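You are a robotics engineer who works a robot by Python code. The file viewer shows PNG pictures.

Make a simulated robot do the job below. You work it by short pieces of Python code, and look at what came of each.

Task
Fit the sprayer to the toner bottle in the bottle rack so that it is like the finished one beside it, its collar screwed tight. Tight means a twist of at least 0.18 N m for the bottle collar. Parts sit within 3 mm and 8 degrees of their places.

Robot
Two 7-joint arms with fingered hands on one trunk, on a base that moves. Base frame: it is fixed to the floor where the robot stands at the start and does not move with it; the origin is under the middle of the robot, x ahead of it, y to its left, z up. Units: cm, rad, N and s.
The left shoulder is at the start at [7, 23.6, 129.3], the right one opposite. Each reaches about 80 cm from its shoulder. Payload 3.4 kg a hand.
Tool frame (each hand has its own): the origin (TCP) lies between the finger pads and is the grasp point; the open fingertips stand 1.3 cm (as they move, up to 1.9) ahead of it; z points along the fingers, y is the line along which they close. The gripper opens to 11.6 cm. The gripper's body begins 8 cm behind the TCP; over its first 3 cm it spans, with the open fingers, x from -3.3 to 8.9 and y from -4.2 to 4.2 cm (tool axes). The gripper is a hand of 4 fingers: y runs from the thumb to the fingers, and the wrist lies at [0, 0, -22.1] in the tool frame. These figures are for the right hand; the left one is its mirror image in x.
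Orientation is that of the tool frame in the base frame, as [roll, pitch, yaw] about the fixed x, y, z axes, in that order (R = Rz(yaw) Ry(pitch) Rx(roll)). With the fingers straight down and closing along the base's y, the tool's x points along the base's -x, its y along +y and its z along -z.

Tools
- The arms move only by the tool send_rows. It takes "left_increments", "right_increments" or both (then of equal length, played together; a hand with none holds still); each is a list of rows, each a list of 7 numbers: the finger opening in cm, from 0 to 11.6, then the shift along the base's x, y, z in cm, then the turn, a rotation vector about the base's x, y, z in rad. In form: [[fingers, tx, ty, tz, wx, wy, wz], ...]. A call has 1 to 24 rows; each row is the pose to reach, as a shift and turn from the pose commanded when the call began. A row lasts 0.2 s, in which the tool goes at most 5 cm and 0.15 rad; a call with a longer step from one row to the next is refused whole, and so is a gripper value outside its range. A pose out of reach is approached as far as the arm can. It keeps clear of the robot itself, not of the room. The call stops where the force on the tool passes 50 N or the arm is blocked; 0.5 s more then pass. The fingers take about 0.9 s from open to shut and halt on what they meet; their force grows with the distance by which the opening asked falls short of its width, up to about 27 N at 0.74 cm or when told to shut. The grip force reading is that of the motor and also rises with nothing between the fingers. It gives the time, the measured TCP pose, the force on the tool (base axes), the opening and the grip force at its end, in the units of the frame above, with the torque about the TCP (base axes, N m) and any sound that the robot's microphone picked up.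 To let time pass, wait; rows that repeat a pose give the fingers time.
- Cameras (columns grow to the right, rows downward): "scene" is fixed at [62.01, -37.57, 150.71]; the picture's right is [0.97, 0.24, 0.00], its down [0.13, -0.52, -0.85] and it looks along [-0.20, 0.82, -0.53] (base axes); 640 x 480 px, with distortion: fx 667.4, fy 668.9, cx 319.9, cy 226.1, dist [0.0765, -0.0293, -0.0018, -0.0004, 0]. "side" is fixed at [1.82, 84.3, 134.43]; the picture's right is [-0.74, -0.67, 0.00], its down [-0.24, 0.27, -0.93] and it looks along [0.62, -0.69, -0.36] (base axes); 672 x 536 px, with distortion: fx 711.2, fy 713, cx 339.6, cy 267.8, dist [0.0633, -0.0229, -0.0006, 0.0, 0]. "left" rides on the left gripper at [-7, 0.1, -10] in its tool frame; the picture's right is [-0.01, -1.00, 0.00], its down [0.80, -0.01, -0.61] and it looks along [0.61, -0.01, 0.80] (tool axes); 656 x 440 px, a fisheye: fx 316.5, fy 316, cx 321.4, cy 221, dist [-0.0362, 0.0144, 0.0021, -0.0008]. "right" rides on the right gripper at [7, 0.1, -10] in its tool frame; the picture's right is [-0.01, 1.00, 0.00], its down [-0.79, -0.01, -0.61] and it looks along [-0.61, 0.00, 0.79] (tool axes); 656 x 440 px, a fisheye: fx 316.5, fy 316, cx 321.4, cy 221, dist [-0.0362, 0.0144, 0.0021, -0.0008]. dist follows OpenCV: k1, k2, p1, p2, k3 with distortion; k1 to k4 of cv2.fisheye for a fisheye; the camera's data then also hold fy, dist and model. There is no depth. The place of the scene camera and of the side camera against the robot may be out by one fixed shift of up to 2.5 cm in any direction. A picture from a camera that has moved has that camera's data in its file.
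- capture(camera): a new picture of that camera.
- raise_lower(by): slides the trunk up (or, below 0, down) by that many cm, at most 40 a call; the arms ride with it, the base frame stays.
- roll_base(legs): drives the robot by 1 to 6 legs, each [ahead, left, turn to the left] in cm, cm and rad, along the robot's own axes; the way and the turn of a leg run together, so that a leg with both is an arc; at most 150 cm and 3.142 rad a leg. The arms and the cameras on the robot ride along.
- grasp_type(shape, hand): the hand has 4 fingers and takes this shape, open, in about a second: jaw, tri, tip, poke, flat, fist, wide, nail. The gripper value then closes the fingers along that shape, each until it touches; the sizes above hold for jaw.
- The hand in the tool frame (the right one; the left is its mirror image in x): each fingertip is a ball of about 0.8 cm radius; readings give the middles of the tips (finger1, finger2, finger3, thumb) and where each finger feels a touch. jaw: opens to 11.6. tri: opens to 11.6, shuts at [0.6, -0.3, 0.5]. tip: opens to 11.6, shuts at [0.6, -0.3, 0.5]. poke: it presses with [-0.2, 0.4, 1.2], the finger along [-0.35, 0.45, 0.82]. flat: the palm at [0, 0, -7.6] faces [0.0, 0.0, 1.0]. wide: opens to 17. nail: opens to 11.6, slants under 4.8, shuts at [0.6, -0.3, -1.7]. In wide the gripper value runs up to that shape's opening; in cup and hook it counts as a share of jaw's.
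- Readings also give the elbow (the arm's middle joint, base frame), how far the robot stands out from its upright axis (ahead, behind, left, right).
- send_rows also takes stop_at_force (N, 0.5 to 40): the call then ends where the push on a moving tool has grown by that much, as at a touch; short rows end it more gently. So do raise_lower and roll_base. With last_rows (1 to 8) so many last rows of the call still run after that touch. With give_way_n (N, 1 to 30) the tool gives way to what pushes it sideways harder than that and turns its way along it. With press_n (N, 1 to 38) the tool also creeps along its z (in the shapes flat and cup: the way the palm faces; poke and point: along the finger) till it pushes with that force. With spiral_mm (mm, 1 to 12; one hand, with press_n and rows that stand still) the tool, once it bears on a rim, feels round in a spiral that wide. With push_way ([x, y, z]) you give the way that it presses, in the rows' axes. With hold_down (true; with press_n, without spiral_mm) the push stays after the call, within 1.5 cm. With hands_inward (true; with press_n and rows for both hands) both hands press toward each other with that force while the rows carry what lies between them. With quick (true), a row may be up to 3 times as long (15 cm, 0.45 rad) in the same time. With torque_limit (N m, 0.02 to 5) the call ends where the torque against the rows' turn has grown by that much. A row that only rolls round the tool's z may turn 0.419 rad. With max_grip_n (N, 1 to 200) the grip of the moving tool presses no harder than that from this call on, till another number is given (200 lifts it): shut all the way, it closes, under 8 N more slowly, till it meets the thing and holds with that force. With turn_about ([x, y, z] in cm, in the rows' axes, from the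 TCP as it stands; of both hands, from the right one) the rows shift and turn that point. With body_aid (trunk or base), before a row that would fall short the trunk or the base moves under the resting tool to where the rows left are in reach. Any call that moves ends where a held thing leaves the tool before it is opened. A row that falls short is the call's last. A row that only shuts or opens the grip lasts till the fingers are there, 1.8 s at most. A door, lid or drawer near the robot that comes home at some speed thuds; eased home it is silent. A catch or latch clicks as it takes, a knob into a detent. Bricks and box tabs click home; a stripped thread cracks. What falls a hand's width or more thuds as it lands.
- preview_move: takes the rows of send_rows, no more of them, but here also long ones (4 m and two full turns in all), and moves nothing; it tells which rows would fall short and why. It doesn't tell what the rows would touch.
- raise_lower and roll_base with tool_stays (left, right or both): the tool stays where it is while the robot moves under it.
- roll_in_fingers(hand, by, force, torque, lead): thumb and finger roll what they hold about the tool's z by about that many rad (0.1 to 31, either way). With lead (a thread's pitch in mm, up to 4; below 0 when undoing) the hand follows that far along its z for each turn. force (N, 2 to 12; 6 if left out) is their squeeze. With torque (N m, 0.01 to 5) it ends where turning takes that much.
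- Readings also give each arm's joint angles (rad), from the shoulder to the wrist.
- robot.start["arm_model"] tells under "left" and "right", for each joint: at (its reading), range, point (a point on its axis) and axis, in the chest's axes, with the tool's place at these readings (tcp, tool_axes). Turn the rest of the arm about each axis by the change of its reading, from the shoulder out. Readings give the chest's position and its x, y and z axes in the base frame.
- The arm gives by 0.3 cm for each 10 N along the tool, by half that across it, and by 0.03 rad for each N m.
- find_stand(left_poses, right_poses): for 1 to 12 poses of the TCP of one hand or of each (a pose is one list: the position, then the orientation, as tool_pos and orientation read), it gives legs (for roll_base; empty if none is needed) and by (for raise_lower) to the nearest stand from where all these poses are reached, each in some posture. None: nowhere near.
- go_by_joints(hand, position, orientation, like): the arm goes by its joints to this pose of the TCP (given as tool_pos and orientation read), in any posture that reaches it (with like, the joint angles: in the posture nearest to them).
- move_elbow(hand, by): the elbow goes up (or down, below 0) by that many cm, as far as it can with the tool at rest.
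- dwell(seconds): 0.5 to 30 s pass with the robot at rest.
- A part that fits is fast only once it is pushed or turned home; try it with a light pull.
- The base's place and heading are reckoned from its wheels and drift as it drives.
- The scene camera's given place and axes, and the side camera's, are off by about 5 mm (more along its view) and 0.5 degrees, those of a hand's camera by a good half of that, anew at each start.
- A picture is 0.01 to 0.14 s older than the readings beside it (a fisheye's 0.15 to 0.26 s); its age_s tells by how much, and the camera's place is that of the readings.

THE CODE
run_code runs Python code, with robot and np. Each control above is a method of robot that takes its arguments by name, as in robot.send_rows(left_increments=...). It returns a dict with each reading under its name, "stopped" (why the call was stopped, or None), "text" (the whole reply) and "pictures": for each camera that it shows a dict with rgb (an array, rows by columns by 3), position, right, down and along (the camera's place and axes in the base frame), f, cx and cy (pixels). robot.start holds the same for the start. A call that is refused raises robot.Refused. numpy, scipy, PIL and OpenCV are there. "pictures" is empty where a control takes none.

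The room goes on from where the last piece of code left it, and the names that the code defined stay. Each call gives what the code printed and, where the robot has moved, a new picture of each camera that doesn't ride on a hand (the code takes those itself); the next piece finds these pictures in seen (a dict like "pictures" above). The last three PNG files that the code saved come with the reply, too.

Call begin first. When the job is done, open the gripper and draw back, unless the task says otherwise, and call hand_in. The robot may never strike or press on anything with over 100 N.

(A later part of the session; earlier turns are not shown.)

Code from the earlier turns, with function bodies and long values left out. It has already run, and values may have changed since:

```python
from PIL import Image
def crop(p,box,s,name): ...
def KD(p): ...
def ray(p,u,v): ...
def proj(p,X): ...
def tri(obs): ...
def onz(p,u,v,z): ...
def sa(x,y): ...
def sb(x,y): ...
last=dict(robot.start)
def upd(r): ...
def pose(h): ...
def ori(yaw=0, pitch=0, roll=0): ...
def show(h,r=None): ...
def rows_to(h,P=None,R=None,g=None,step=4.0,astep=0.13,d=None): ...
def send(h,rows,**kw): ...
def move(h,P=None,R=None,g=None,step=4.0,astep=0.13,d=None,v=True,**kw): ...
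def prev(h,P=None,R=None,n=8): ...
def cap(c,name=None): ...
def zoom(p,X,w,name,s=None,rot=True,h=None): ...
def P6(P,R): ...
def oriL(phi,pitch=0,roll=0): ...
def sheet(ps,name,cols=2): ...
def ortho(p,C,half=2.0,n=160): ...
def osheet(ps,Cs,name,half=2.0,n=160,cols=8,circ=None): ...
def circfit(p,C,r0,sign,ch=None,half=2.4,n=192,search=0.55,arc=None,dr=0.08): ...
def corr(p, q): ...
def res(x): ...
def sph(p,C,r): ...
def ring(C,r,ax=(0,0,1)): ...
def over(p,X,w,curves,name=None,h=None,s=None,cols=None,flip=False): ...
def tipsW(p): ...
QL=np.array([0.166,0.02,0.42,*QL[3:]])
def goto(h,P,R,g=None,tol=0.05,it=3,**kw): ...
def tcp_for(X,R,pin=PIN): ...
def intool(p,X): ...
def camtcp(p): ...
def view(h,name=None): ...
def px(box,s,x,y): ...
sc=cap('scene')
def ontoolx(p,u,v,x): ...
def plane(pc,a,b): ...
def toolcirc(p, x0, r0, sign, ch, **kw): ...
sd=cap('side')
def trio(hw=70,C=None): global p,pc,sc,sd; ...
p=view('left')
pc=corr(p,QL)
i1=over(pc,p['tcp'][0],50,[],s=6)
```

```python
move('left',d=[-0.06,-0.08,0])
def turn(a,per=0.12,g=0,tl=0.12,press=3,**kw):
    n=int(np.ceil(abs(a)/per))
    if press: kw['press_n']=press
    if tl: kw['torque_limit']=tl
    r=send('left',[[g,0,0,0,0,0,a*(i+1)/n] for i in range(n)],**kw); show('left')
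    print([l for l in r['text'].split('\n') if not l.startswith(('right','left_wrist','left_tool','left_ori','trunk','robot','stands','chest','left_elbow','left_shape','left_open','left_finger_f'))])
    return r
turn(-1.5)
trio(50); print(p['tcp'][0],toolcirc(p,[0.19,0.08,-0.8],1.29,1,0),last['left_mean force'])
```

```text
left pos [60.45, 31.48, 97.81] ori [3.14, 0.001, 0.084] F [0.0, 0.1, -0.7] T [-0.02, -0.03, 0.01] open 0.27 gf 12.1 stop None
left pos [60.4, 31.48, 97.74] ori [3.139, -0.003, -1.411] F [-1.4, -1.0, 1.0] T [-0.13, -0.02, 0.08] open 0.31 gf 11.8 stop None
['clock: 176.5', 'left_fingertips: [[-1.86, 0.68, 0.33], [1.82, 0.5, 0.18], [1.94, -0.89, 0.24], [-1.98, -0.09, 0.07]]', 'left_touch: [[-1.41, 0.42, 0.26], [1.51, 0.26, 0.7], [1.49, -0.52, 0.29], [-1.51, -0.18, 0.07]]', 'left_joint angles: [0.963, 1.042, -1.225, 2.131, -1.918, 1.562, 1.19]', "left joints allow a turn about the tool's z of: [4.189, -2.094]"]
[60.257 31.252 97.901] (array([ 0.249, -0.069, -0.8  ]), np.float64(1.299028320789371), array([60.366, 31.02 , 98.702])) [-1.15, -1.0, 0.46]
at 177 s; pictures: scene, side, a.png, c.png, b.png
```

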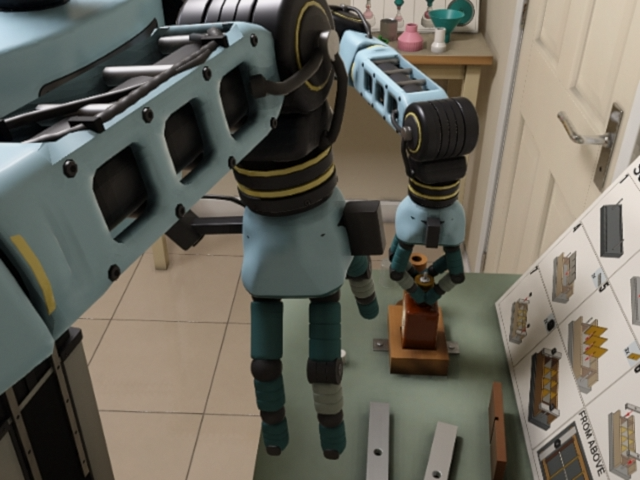

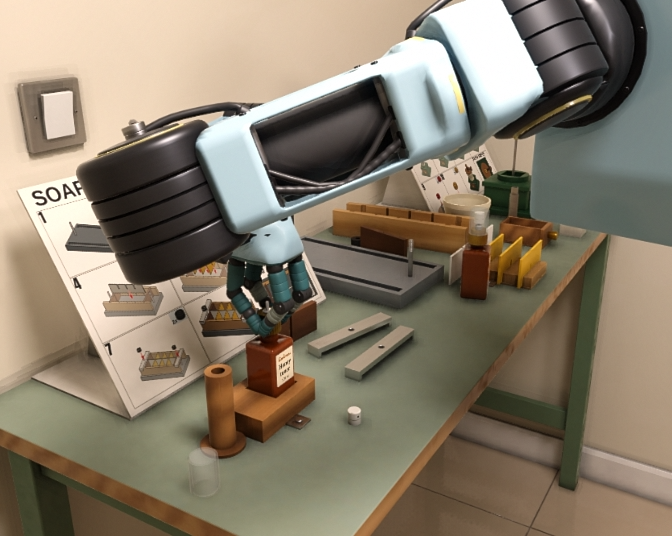

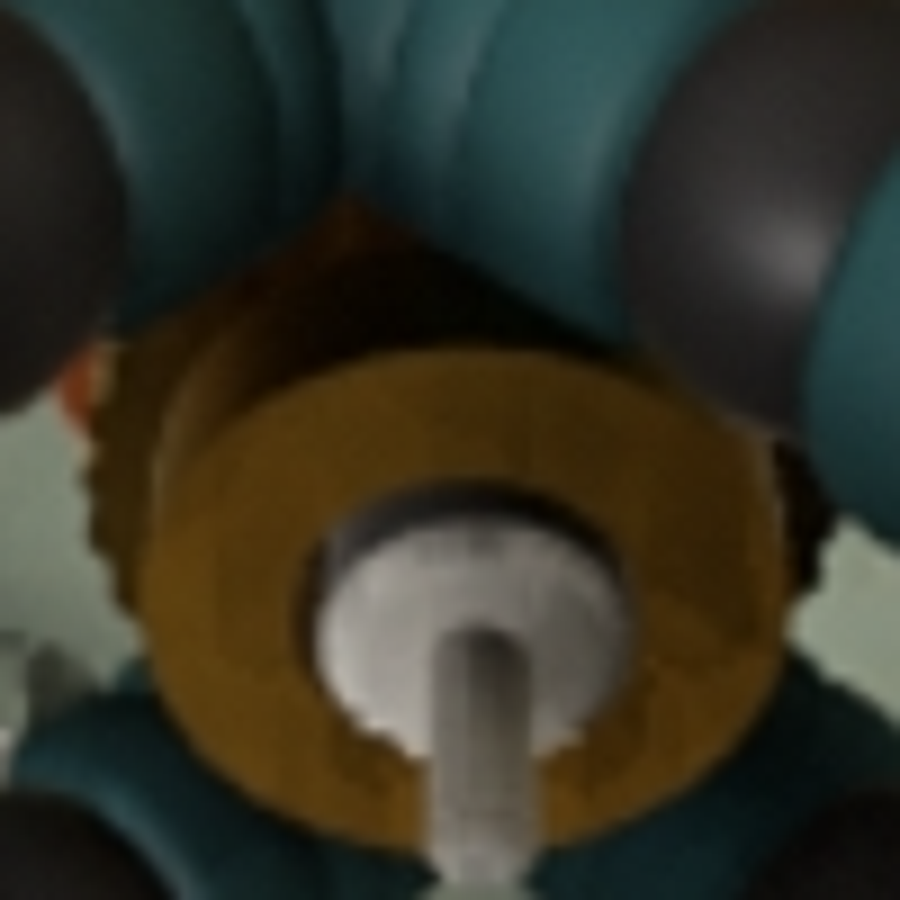

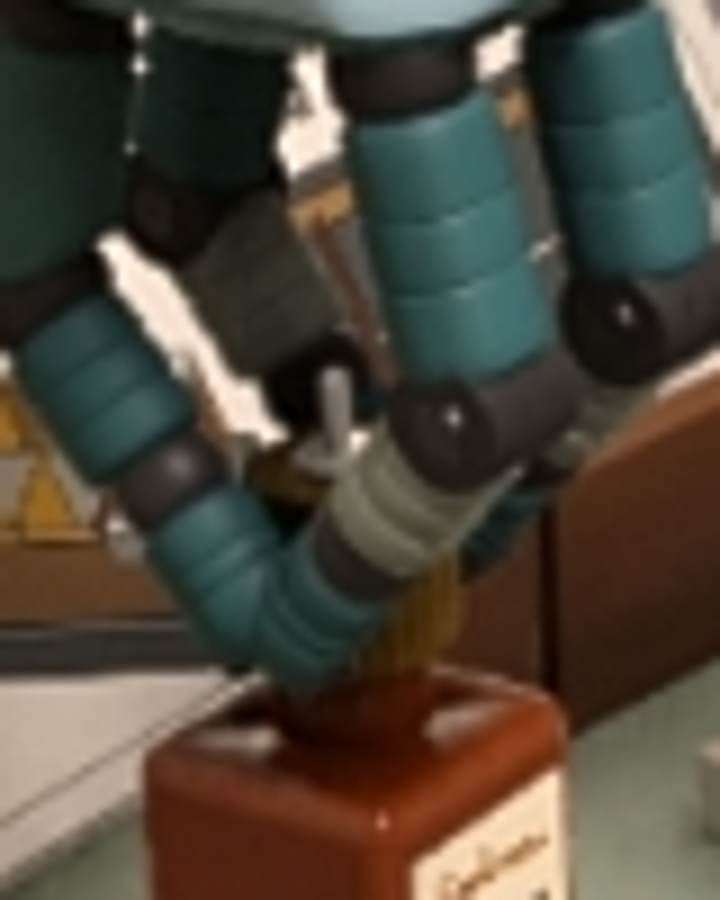

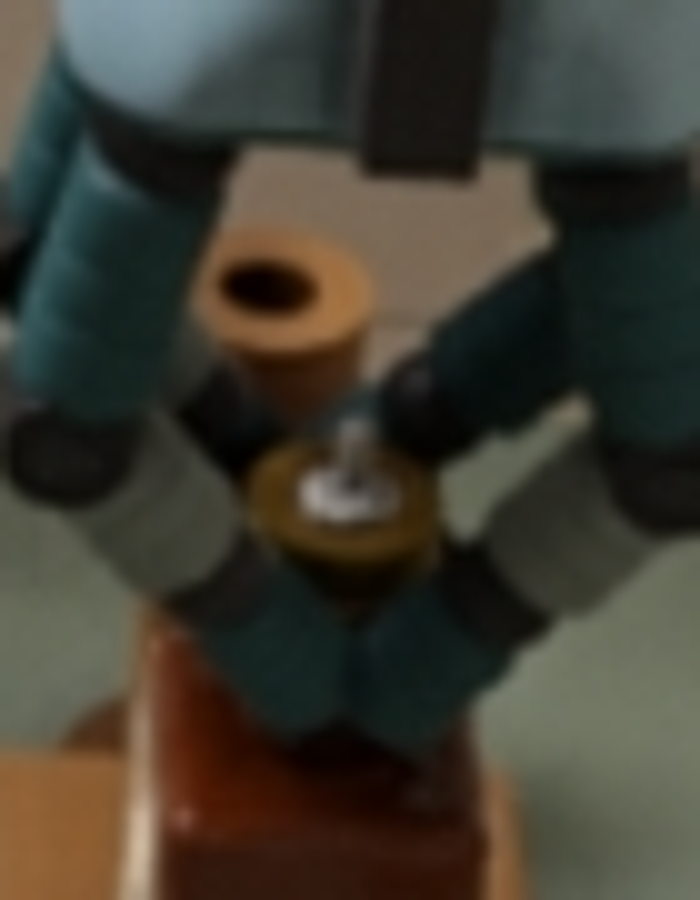

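```python
def ft(n=5):
    F=[];T=[]
    for i in range(n):
        upd(robot.dwell(seconds=0.5)); F.append(last['left_mean force']); T.append(last['left_wrist_torque'])
    print('F',np.mean(F,0),'T',np.mean(T,0),'+-',np.std(T,0)/np.sqrt(n)); return np.mean(F,0),np.mean(T,0)
ft()
move('left',d=[-0.05,-0.05,0])
turn(-1.6,tl=0.1)
ft()
trio(50); print(p['tcp'][0],toolcirc(p,[0.19,0.08,-0.8],1.29,1,0),last['left_mean force'])
```

```text
F [-0.816 -0.81   0.864] T [-0.12   0.024  0.012] +- [0.006 0.007 0.012]
left pos [60.39, 31.48, 97.74] ori [3.141, -0.003, -1.41] F [-1.0, -0.4, 0.4] T [-0.16, 0.01, 0.0] open 0.28 gf 12.1 stop None
left pos [60.3, 31.56, 97.77] ori [3.138, -0.001, -3.011] F [-0.7, 0.9, 3.6] T [0.05, 0.12, 0.0] open 0.28 gf 12.2 stop None
['clock: 183.2', 'left_fingertips: [[-1.86, 0.68, 0.33], [1.82, 0.5, 0.18], [1.94, -0.89, 0.24], [-1.98, -0.09, 0.07]]', 'left_touch: [[-1.42, 0.43, 0.23], [1.48, 0.33, 0.64], [1.48, -0.55, 0.3], [-1.51, -0.14, 0.24]]', 'left_joint angles: [1.04, 1.052, -1.314, 2.131, -1.901, 1.531, -0.394]', "left joints allow a turn about the tool's z of: [2.618, -3.491]"]
F [-0.318  1.6    3.546] T [0.028 0.136 0.036] +- [0.007 0.007 0.007]
[60.202 31.241 97.688] (array([ 0.304, -0.041, -0.8  ]), np.float64(1.3249616456526572), array([59.906, 31.16 , 98.488])) [-0.17, 1.56, 3.6]
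at 186 s; pictures: scene, side, a.png, c.png, b.png
```

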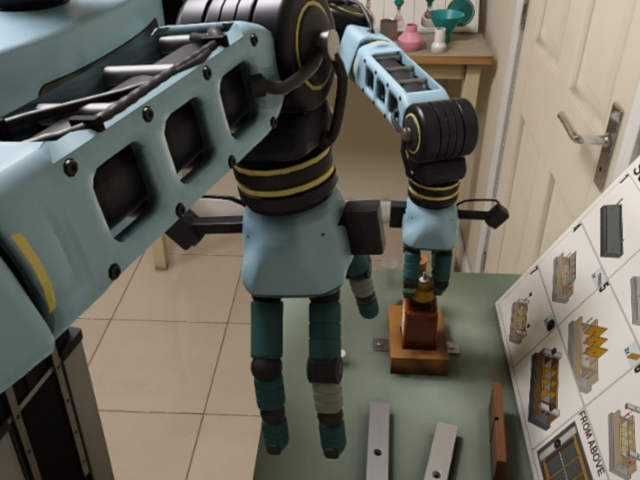

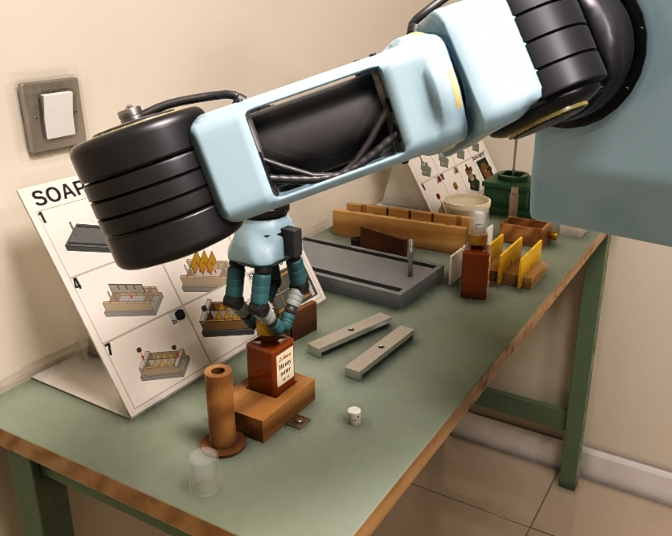

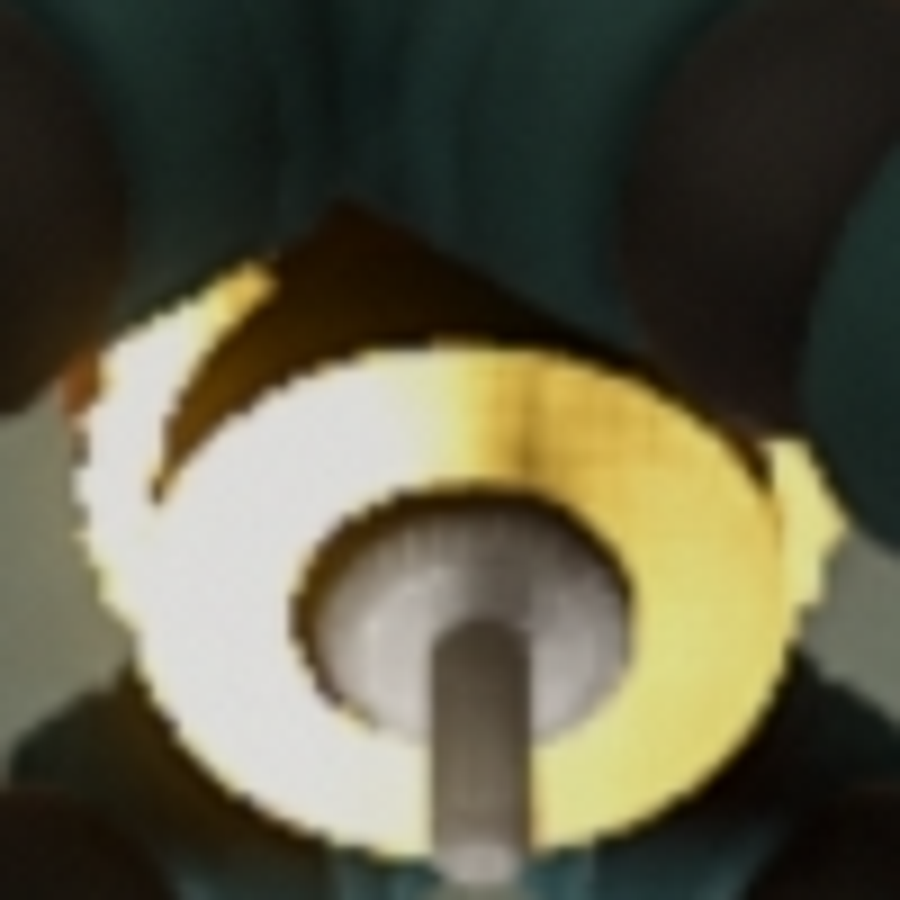

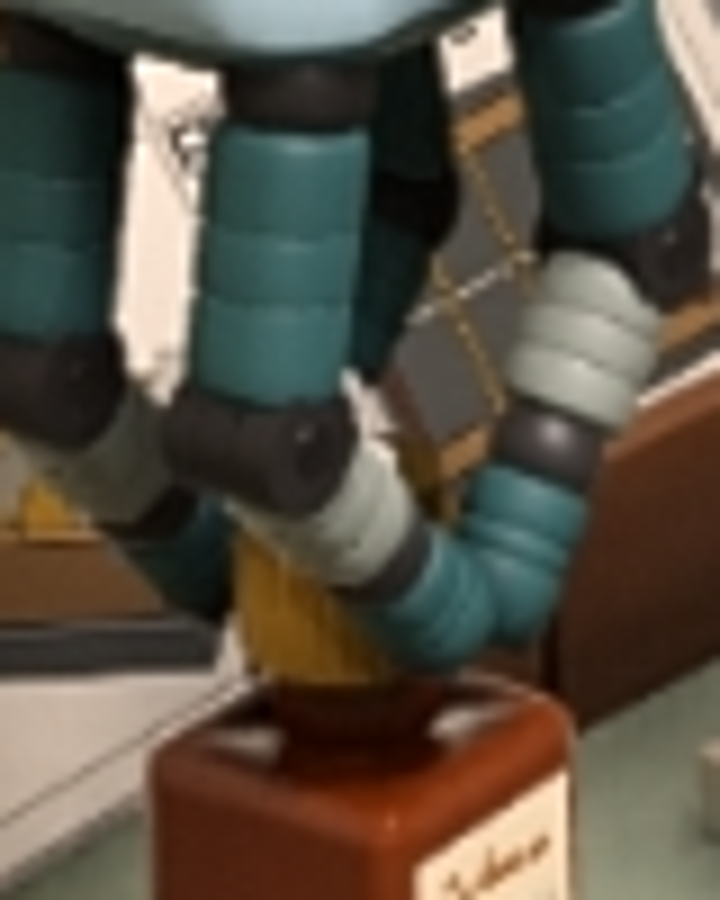

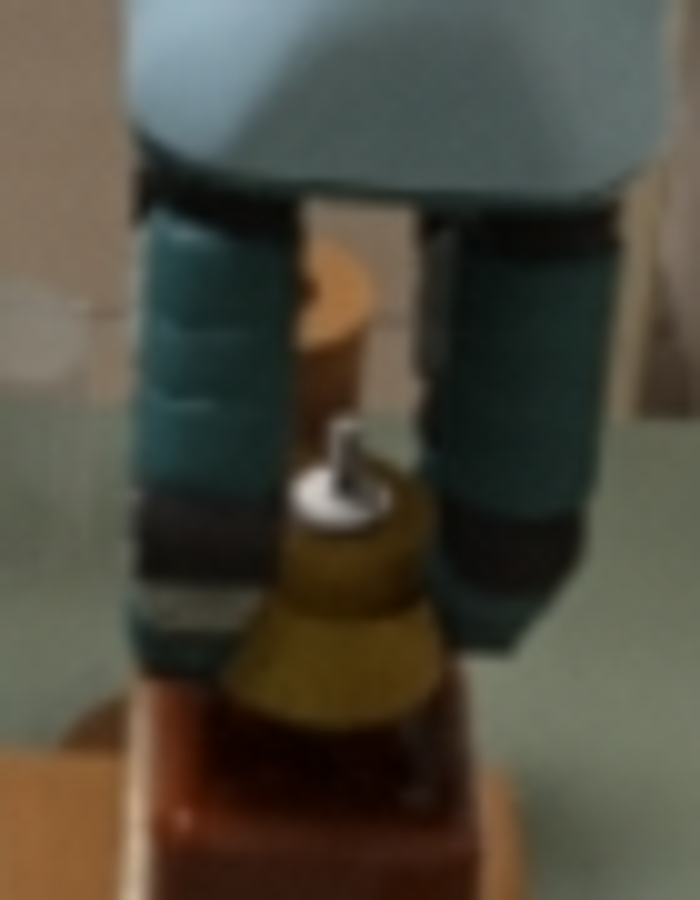

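```python
move('left',d=[0,0,0.08])
send('left',[[1.0,0,0,0,0,0,0],[2.0,0,0,0,0,0,0],[3.0,0,0,0,0,0,0],[3.0,0,0,0,0,0,0]])
p=view('left'); pc=corr(p,QL); i1=over(pc,p['tcp'][0],60,[],s=6); print(toolcirc(p,[0.19,0.08,-0.8],1.29,1,0))
move('left',d=[0,0,4.5],step=1.5)
move('left',R=oriL(185))
trio(60,C=np.array([60.2,31.3,98.0]))
Image.fromarray(np.hstack([i1,over(pc,[60.2,31.3,98.0],45,[],s=8)])).save('a.png')
```

```text
left pos [60.31, 31.57, 97.77] ori [3.14, -0.002, -3.011] F [0.3, 1.4, 1.1] T [0.0, 0.11, 0.05] open 0.28 gf 12.5 stop None
(array([ 0.289,  0.027, -0.8  ]), np.float64(1.308742820344777), array([59.897, 31.399, 98.628]))
left pos [60.43, 31.39, 102.28] ori [3.141, 0.003, -3.008] F [0.4, -0.1, -0.5] T [-0.01, -0.02, 0.02] open 2.99 gf 0.1 stop None
left pos [60.58, 31.21, 102.19] ori [3.14, 0.0, 0.085] F [-0.6, 0.7, 0.1] T [-0.02, 0.0, 0.02] open 2.99 gf 0.1 stop None
at 196 s; pictures: scene, side, c.png, b.png, a.png
```

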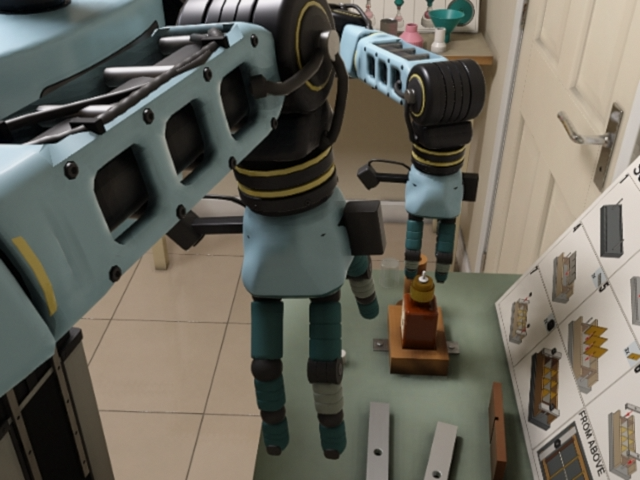

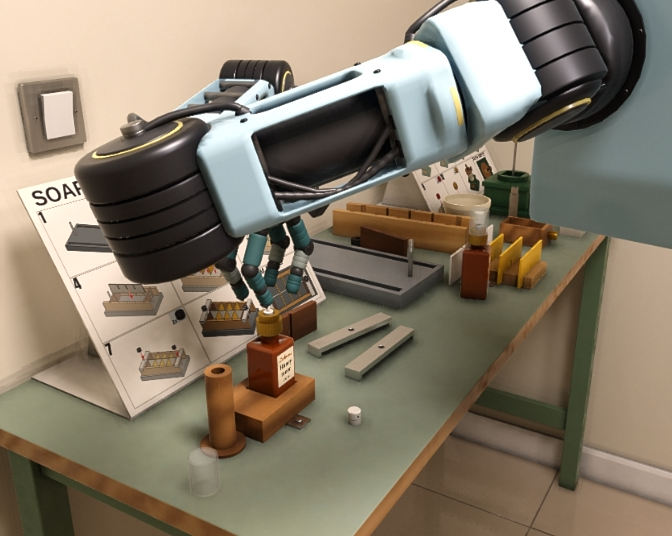

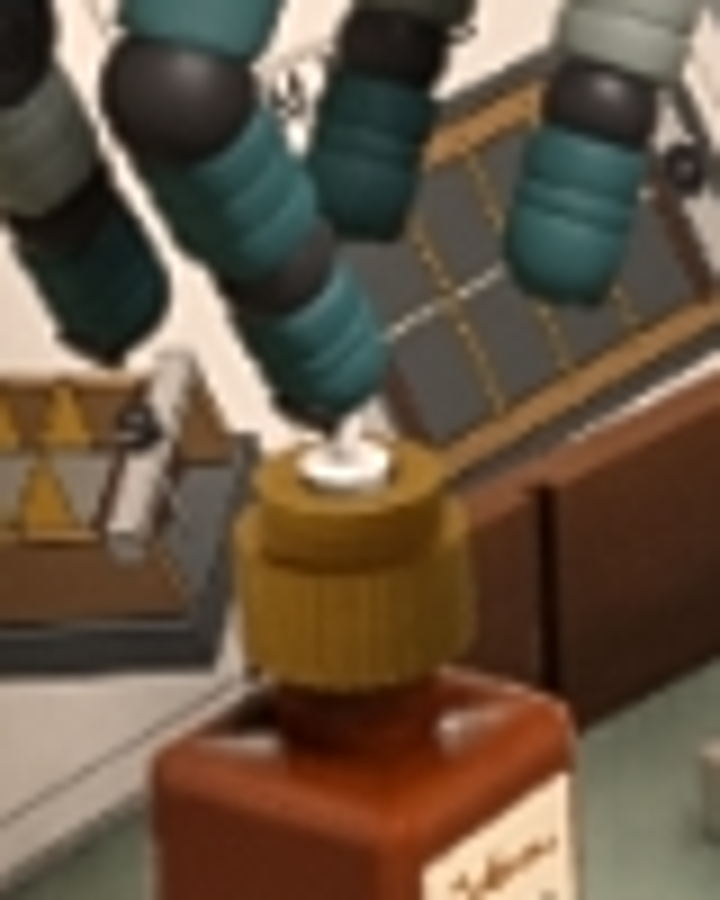

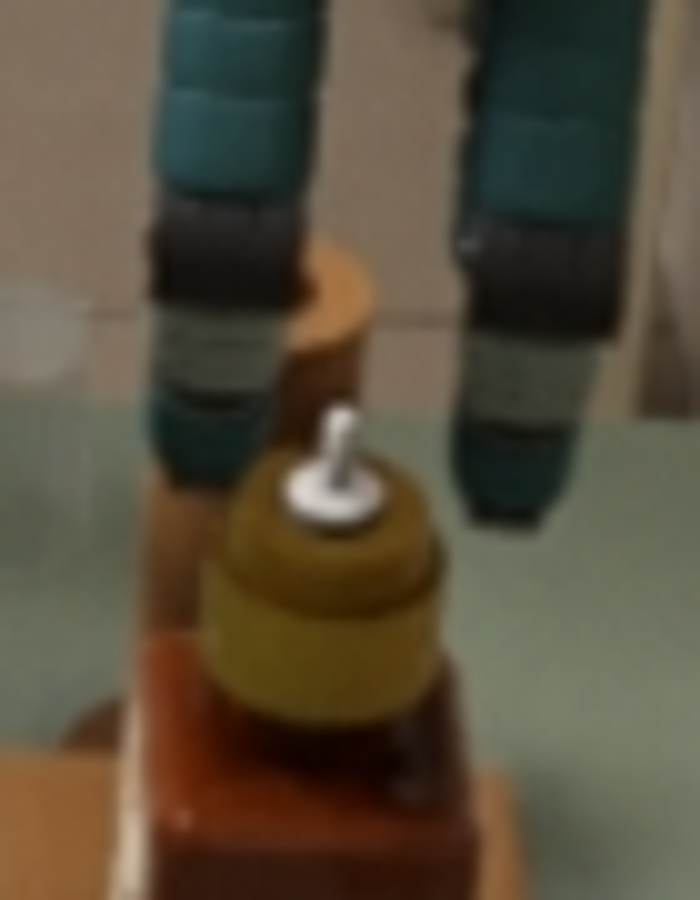

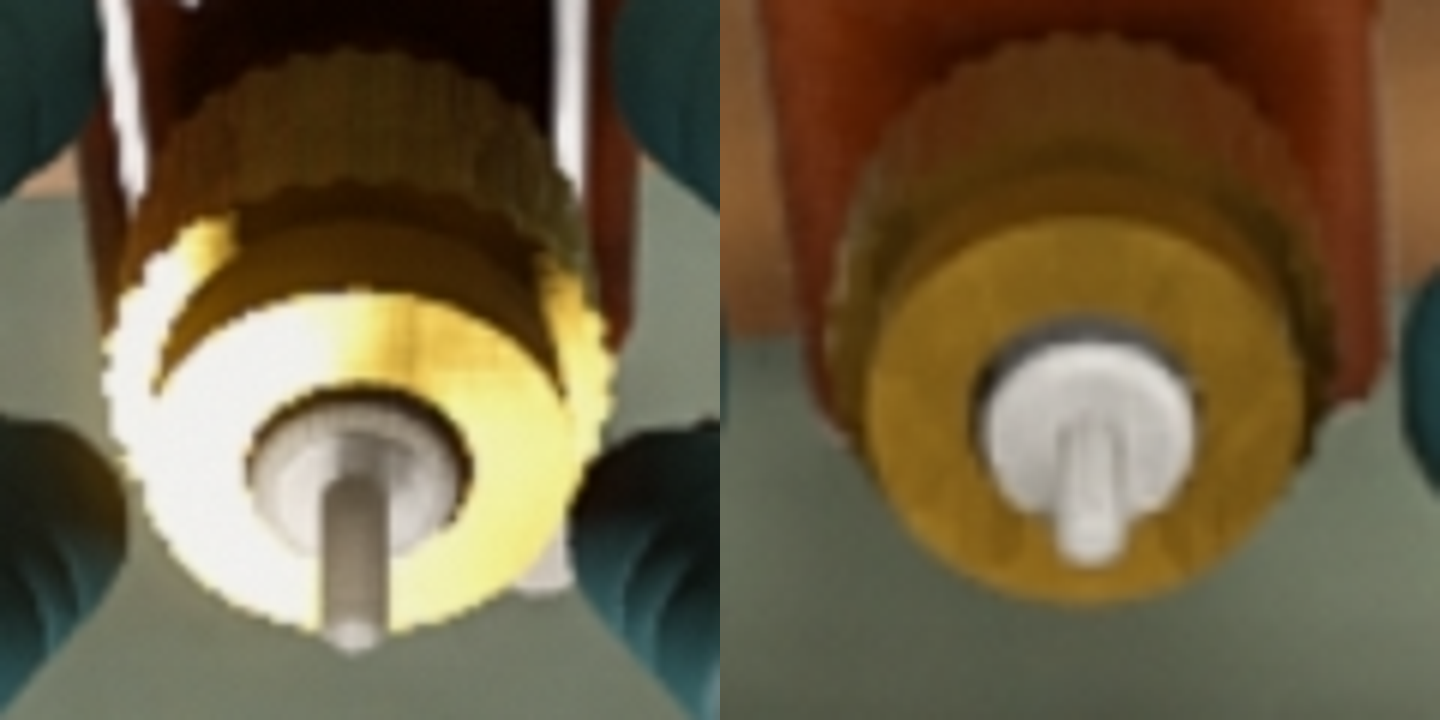

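```python
X,r,s=circfit(pc,[60.2,31.3,98.85],1.28,1,0,arc=(-80,100)); print(X,r,p['tcp'][0]); X1,r,s=circfit(pc,[60.2,31.3,98.85],1.28,1,0); print(X1,r,intool(p,X1))
Rs=oriL(192)
d=np.r_[(X1-p['tcp'][0])[:2],-3.0]; print(d)
move('left',d=d,R=Rs,step=1)
move('left',d=[0,0,97.55-pose('left')[0][2]],step=0.4,stop_at_force=4)
p=view('left'); pc=corr(p,QL); print(p['tcp'][0],toolcirc(p,[0.0,0.0,-1.2],1.28,1,0),last['left_joint angles'])
over(pc,p['tcp'][0],80,[sph(pc,t,.8) for t in tipsW(p)],'a.png',s=5)
sd=cap('side'); crop(sd,(230,260,310,360),9,'c.png'); sc=cap('scene'); crop(sc,(390,230,460,320),10,'b.png')
```

```text
[60.153 31.296 98.85 ] 1.2260328152752846 [ 60.328  31.223 102.152]
[60.124 31.295 98.85 ] 1.2473040897240253 [-0.193 -0.101  3.302]
[-0.204  0.073 -3.   ]
left pos [60.15, 31.67, 99.16] ori [-3.141, 0.0, 0.204] F [-0.2, 0.1, 0.1] T [-0.01, 0.04, 0.02] open 2.99 gf 0.1 stop None
left pos [60.21, 31.52, 97.64] ori [-3.141, 0.0, 0.204] F [0.4, -0.5, -0.1] T [-0.03, 0.02, 0.01] open 2.99 gf 0.1 stop None
[60.049 31.476 97.697] (array([ 0.074,  0.171, -1.2  ]), np.float64(1.2568137844904783), array([60.153, 31.325, 98.897])) [0.874, 1.031, -1.129, 2.142, -1.951, 1.604, 2.796]
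at 199 s; pictures: scene, side, a.png, c.png, b.png
```

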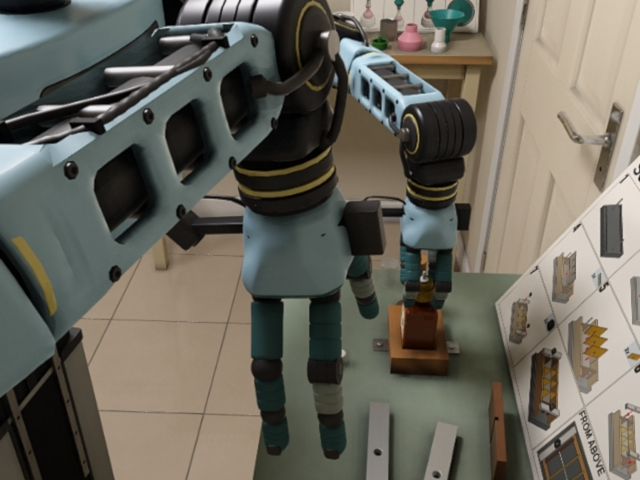

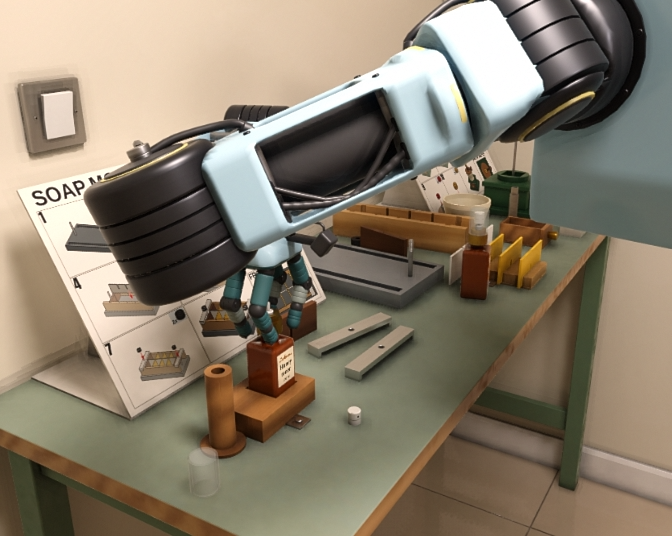

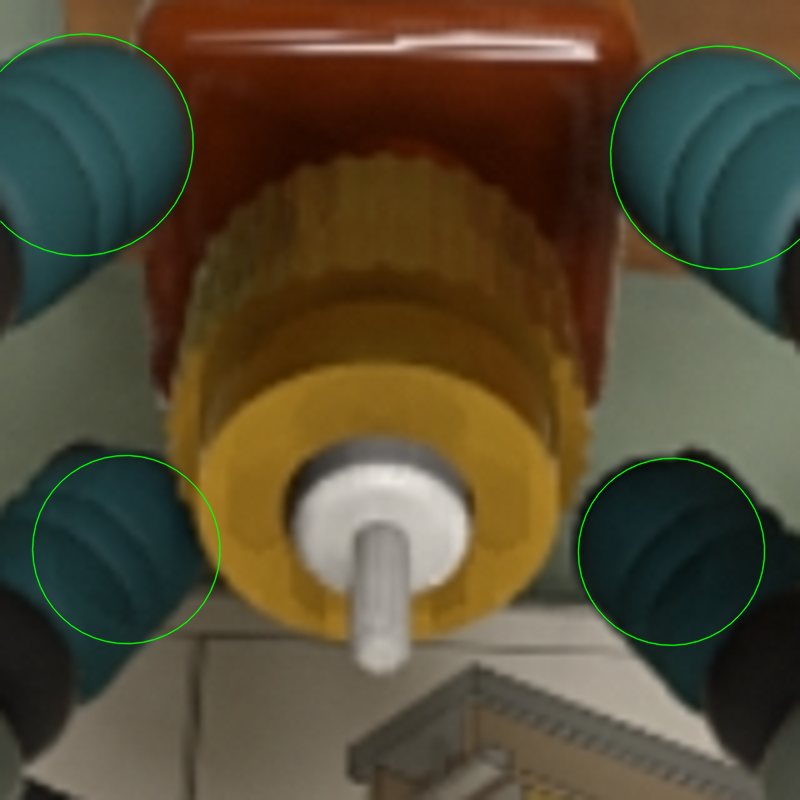

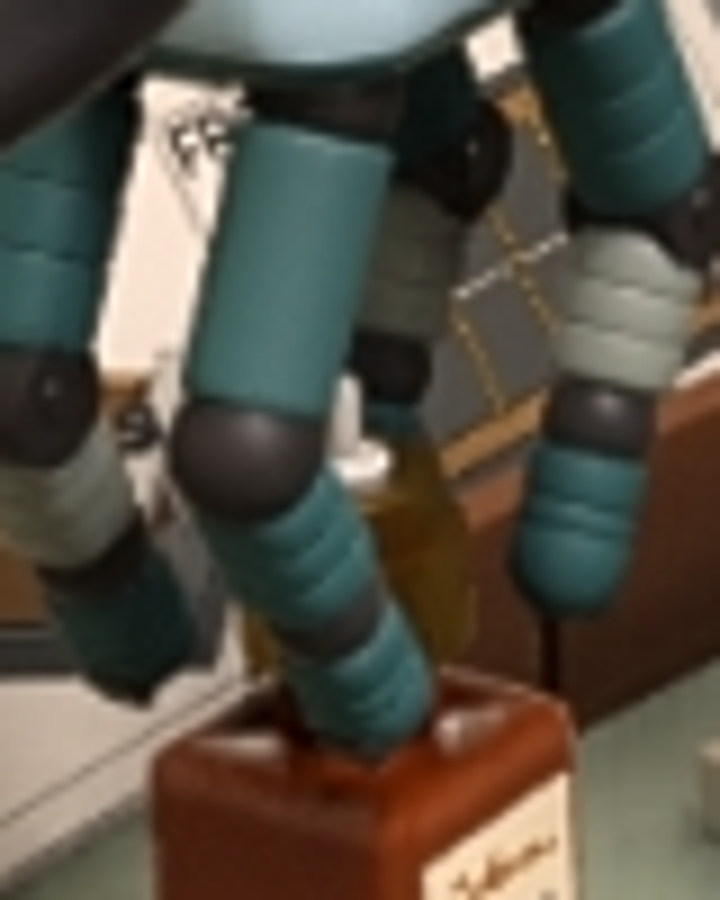

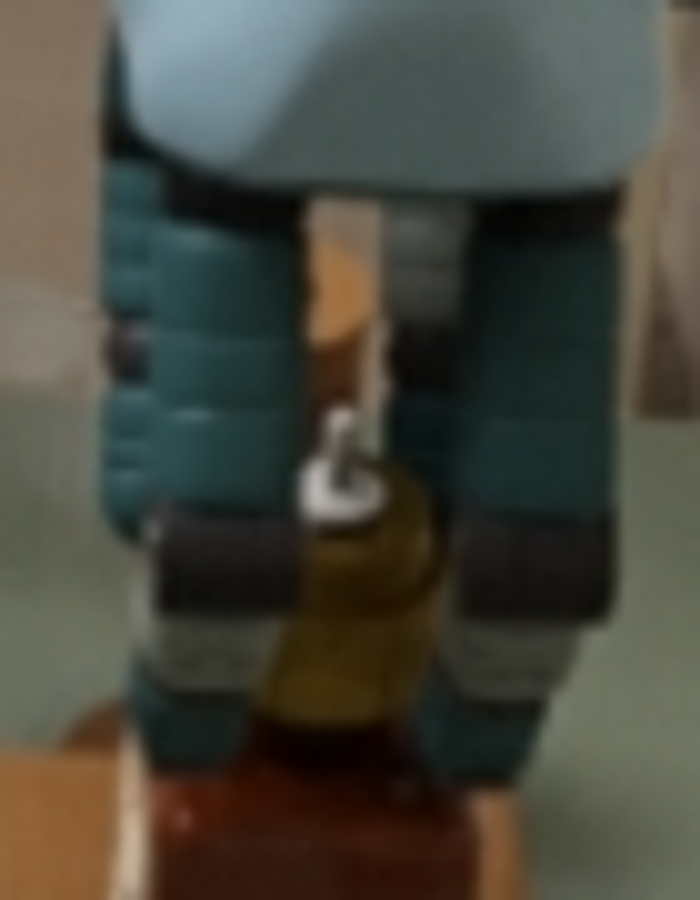

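```python
move('left',d=pose('left')[1].apply([0.1,0.14,0.05]))
send('left',[[2.0,0,0,0,0,0,0]]*2,max_grip_n=12)
send('left',[[0,0,0,0,0,0,0]]*4,max_grip_n=12); print(last['left_fingertips'],last['left_touch'],last['left_finger_force'])
ft(3)
ims=[]
def snap(w=55):
    global p,pc
    p=view('left'); pc=corr(p,QL); ims.append(over(pc,p['tcp'][0],w,[],s=4))
snap()
for k in range(3):
    r=turn(-1.8,tl=0.1,press=2); F,T=ft(3); snap()
    if r['stopped'] or abs(T[2])>0.09: break
Image.fromarray(np.hstack(ims)).save('a.png')
sd=cap('side'); crop(sd,(230,260,310,360),9,'c.png'); sc=cap('scene'); crop(sc,(390,230,460,320),10,'b.png')
```

```text
left pos [60.34, 31.59, 97.53] ori [-3.141, 0.0, 0.204] F [0.9, -0.1, 0.8] T [-0.03, -0.01, -0.02] open 2.99 gf 0.1 stop None
[[-1.88, 0.83, 0.33], [1.89, 0.93, 0.25], [1.82, -1.03, 0.34], [-1.87, -0.79, 0.25]] [[-1.38, 0.62, 0.34], [1.32, 0.77, 0.25], [1.35, -0.7, 0.26], [-1.42, -0.62, 0.3]] 8.5
F [ 0.103 -0.343 -0.04 ] T [-0.02  -0.023  0.02 ] +- [0.009 0.012 0.005]
left pos [60.39, 31.52, 97.21] ori [-3.139, 0.0, -1.589] F [-0.6, 0.6, 2.2] T [0.01, 0.01, -0.01] open 0.78 gf 7.9 stop None
['clock: 208.8', 'left_fingertips: [[-1.88, 0.83, 0.33], [1.88, 0.79, 0.3], [1.88, -0.91, 0.28], [-1.91, -0.65, 0.27]]', 'left_touch: [[-1.41, 0.6, 0.24], [1.38, 0.53, 0.29], [1.41, -0.67, 0.28], [-1.45, -0.54, 0.18]]', 'left_joint angles: [0.967, 1.044, -1.244, 2.135, -1.932, 1.552, 1.021]', "left joints allow a turn about the tool's z of: [4.014, -2.269]"]
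F [-0.317  0.673  1.873] T [0.017 0.01  0.03 ] +- [0.007 0.012 0.005]
left pos [60.45, 31.45, 97.18] ori [-3.134, -0.002, 2.891] F [-0.2, 0.4, 1.3] T [0.01, 0.02, 0.03] open 0.51 gf 10.7 stop None
['clock: 214.6', 'left_fingertips: [[-1.87, 0.9, 0.33], [1.89, 0.6, 0.29], [1.87, -0.92, 0.37], [-2.02, -0.6, 0.34]]', 'left_touch: [[-1.39, 0.6, 0.4], [1.37, 0.45, 0.29], [1.37, -0.73, 0.36], [-1.53, -0.55, 0.35]]', 'left_joint angles: [1.054, 1.056, -1.337, 2.126, -1.894, 1.51, -0.778]', "left joints allow a turn about the tool's z of: [2.269, -3.84]"]
F [0.163 1.297 1.623] T [ 0.    -0.03   0.027] +- [0.    0.012 0.012]
left pos [60.33, 31.42, 97.12] ori [-3.138, 0.0, 1.089] F [0.8, 0.4, 0.3] T [-0.01, -0.04, 0.05] open 0.15 gf 8.5 stop None
['clock: 220.5', 'left_fingertips: [[-1.93, 0.84, 0.43], [1.9, 0.51, 0.33], [1.89, -0.86, 0.39], [-1.94, -0.57, 0.28]]', 'left_touch: [[-1.37, 0.54, 0.4], [1.37, 0.44, 0.29], [1.39, -0.71, 0.43], [-1.5, -0.4, 0.19]]', 'left_joint angles: [1.131, 1.058, -1.424, 2.128, -1.878, 1.482, -2.562]', "left joints allow a turn about the tool's z of: [0.349, -5.585]"]
F [0.957 0.293 1.297] T [ 0.   -0.01  0.03] +- [0.012 0.012 0.005]
at 223 s; pictures: scene, side, a.png, c.png, b.png
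```

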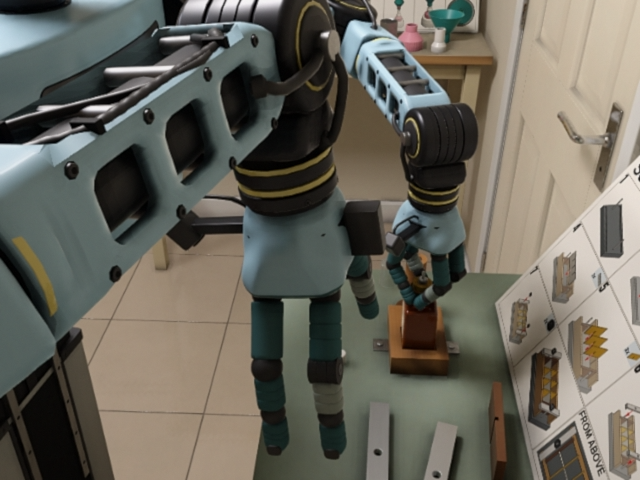

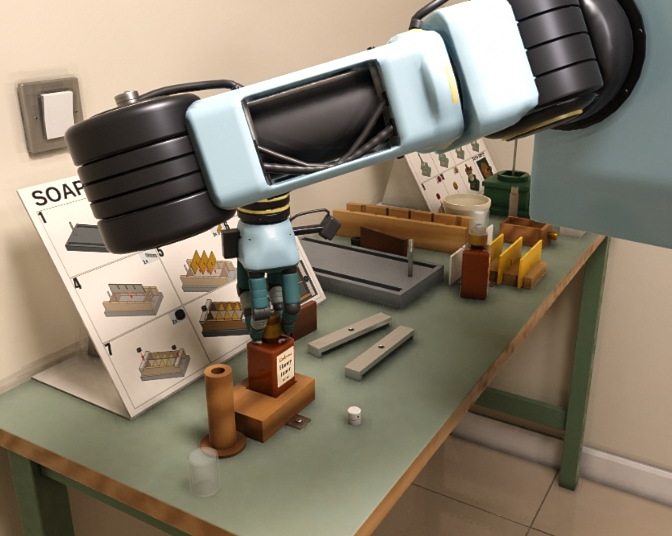

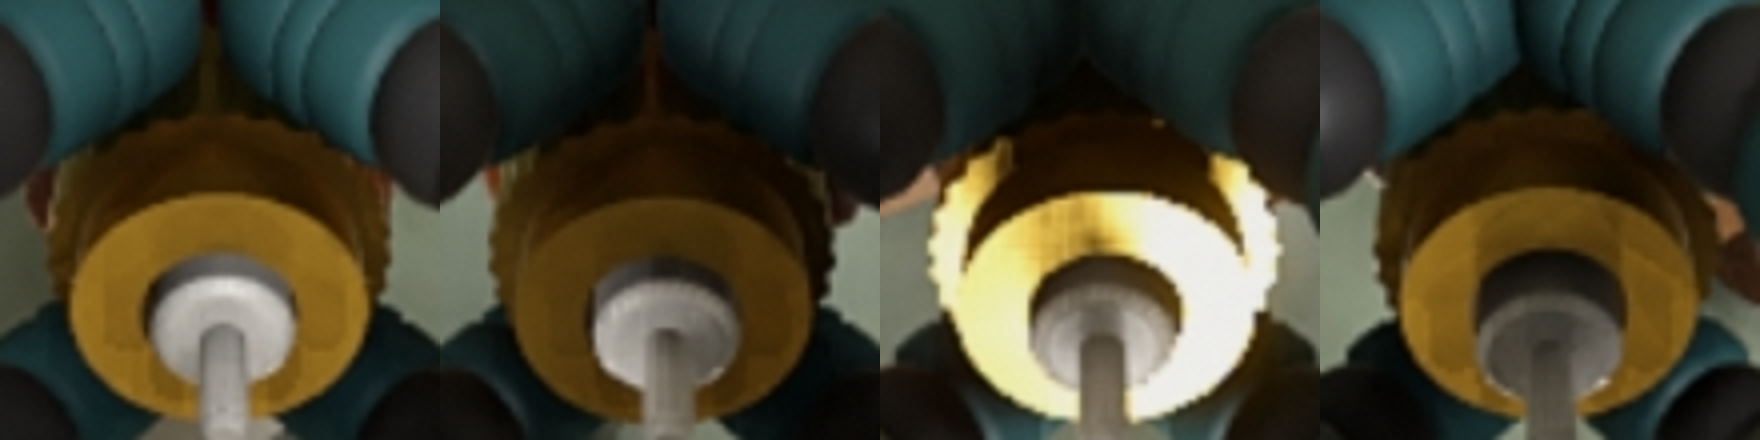

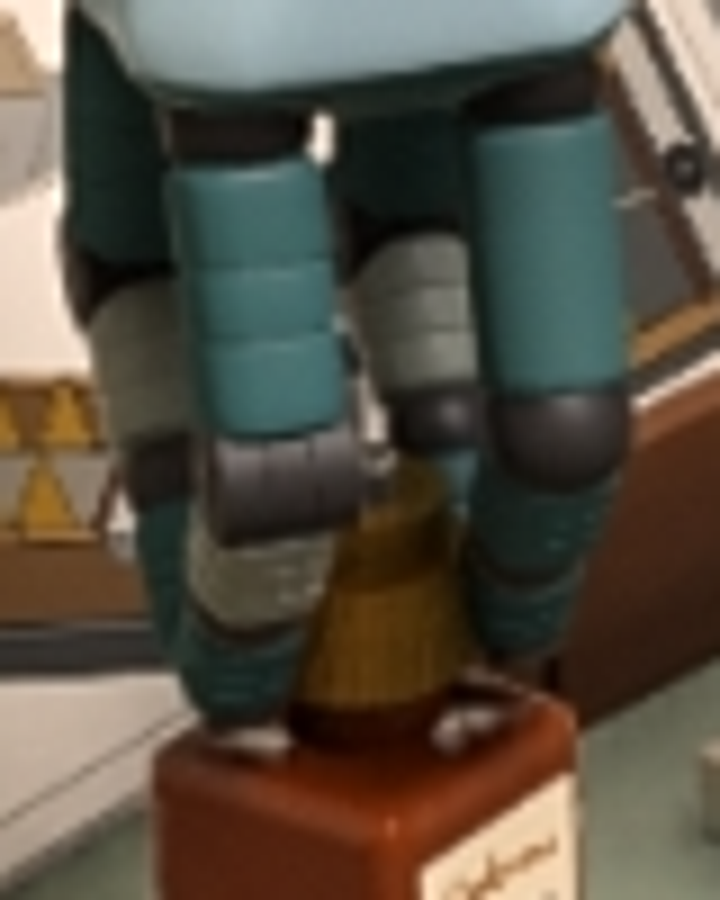

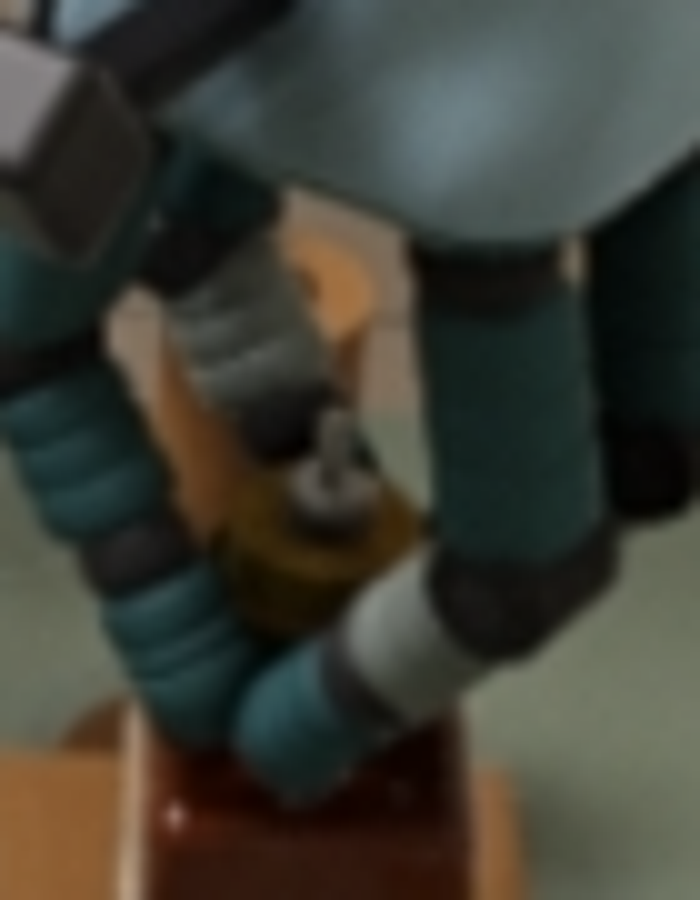

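```python
def rewind(a,up=0.6):
    move('left',d=[0,0,0.05])
    send('left',[[1.0,0,0,0,0,0,0],[2.0,0,0,0,0,0,0],[3.2,0,0,0,0,0,0],[3.2,0,0,0,0,0,0]])
    move('left',d=[0,0,up],v=False)
    n=int(np.ceil(a/0.3)); send('left',[[3.2,0,0,0,0,0,a*(i+1)/n] for i in range(n)]); show('left')
rewind(5.3)
move('left',d=[0,0,-0.45],stop_at_force=4)
p=view('left'); pc=corr(p,QL); t,r,X=toolcirc(p,[0.0,0.0,-1.2],1.28,1,0); print(p['tcp'][0],t,r,X,last['left_joint angles'],np.degrees(p['tcp'][1].as_euler('xyz')))
over(pc,p['tcp'][0],80,[sph(pc,t,.8) for t in tipsW(p)],'a.png',s=5)
sd=cap('side'); crop(sd,(230,260,310,360),9,'c.png'); sc=cap('scene'); crop(sc,(390,230,460,320),10,'b.png')
```

```text
left pos [60.35, 31.37, 97.15] ori [-3.137, 0.002, 1.089] F [0.1, 0.4, 0.1] T [0.01, -0.01, 0.02] open 0.13 gf 8.5 stop None
left pos [60.37, 31.31, 97.58] ori [-3.14, 0.001, 0.108] F [-0.6, -0.7, 0.6] T [-0.02, -0.03, 0.01] open 3.18 gf 0.1 stop None
left pos [60.26, 31.45, 97.17] ori [-3.14, 0.001, 0.106] F [0.6, 0.5, 0.6] T [0.02, 0.0, 0.01] open 3.18 gf 0.0 stop None
[60.266 31.197 97.083] [ 0.206  0.07  -1.2  ] 1.280991761077198 [60.476 31.146 98.283] [0.766, 0.99, -1.028, 2.129, -2.007, 1.648, 2.676] [-179.903   -0.102    6.054]
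at 232 s; pictures: scene, side, a.png, c.png, b.png
```

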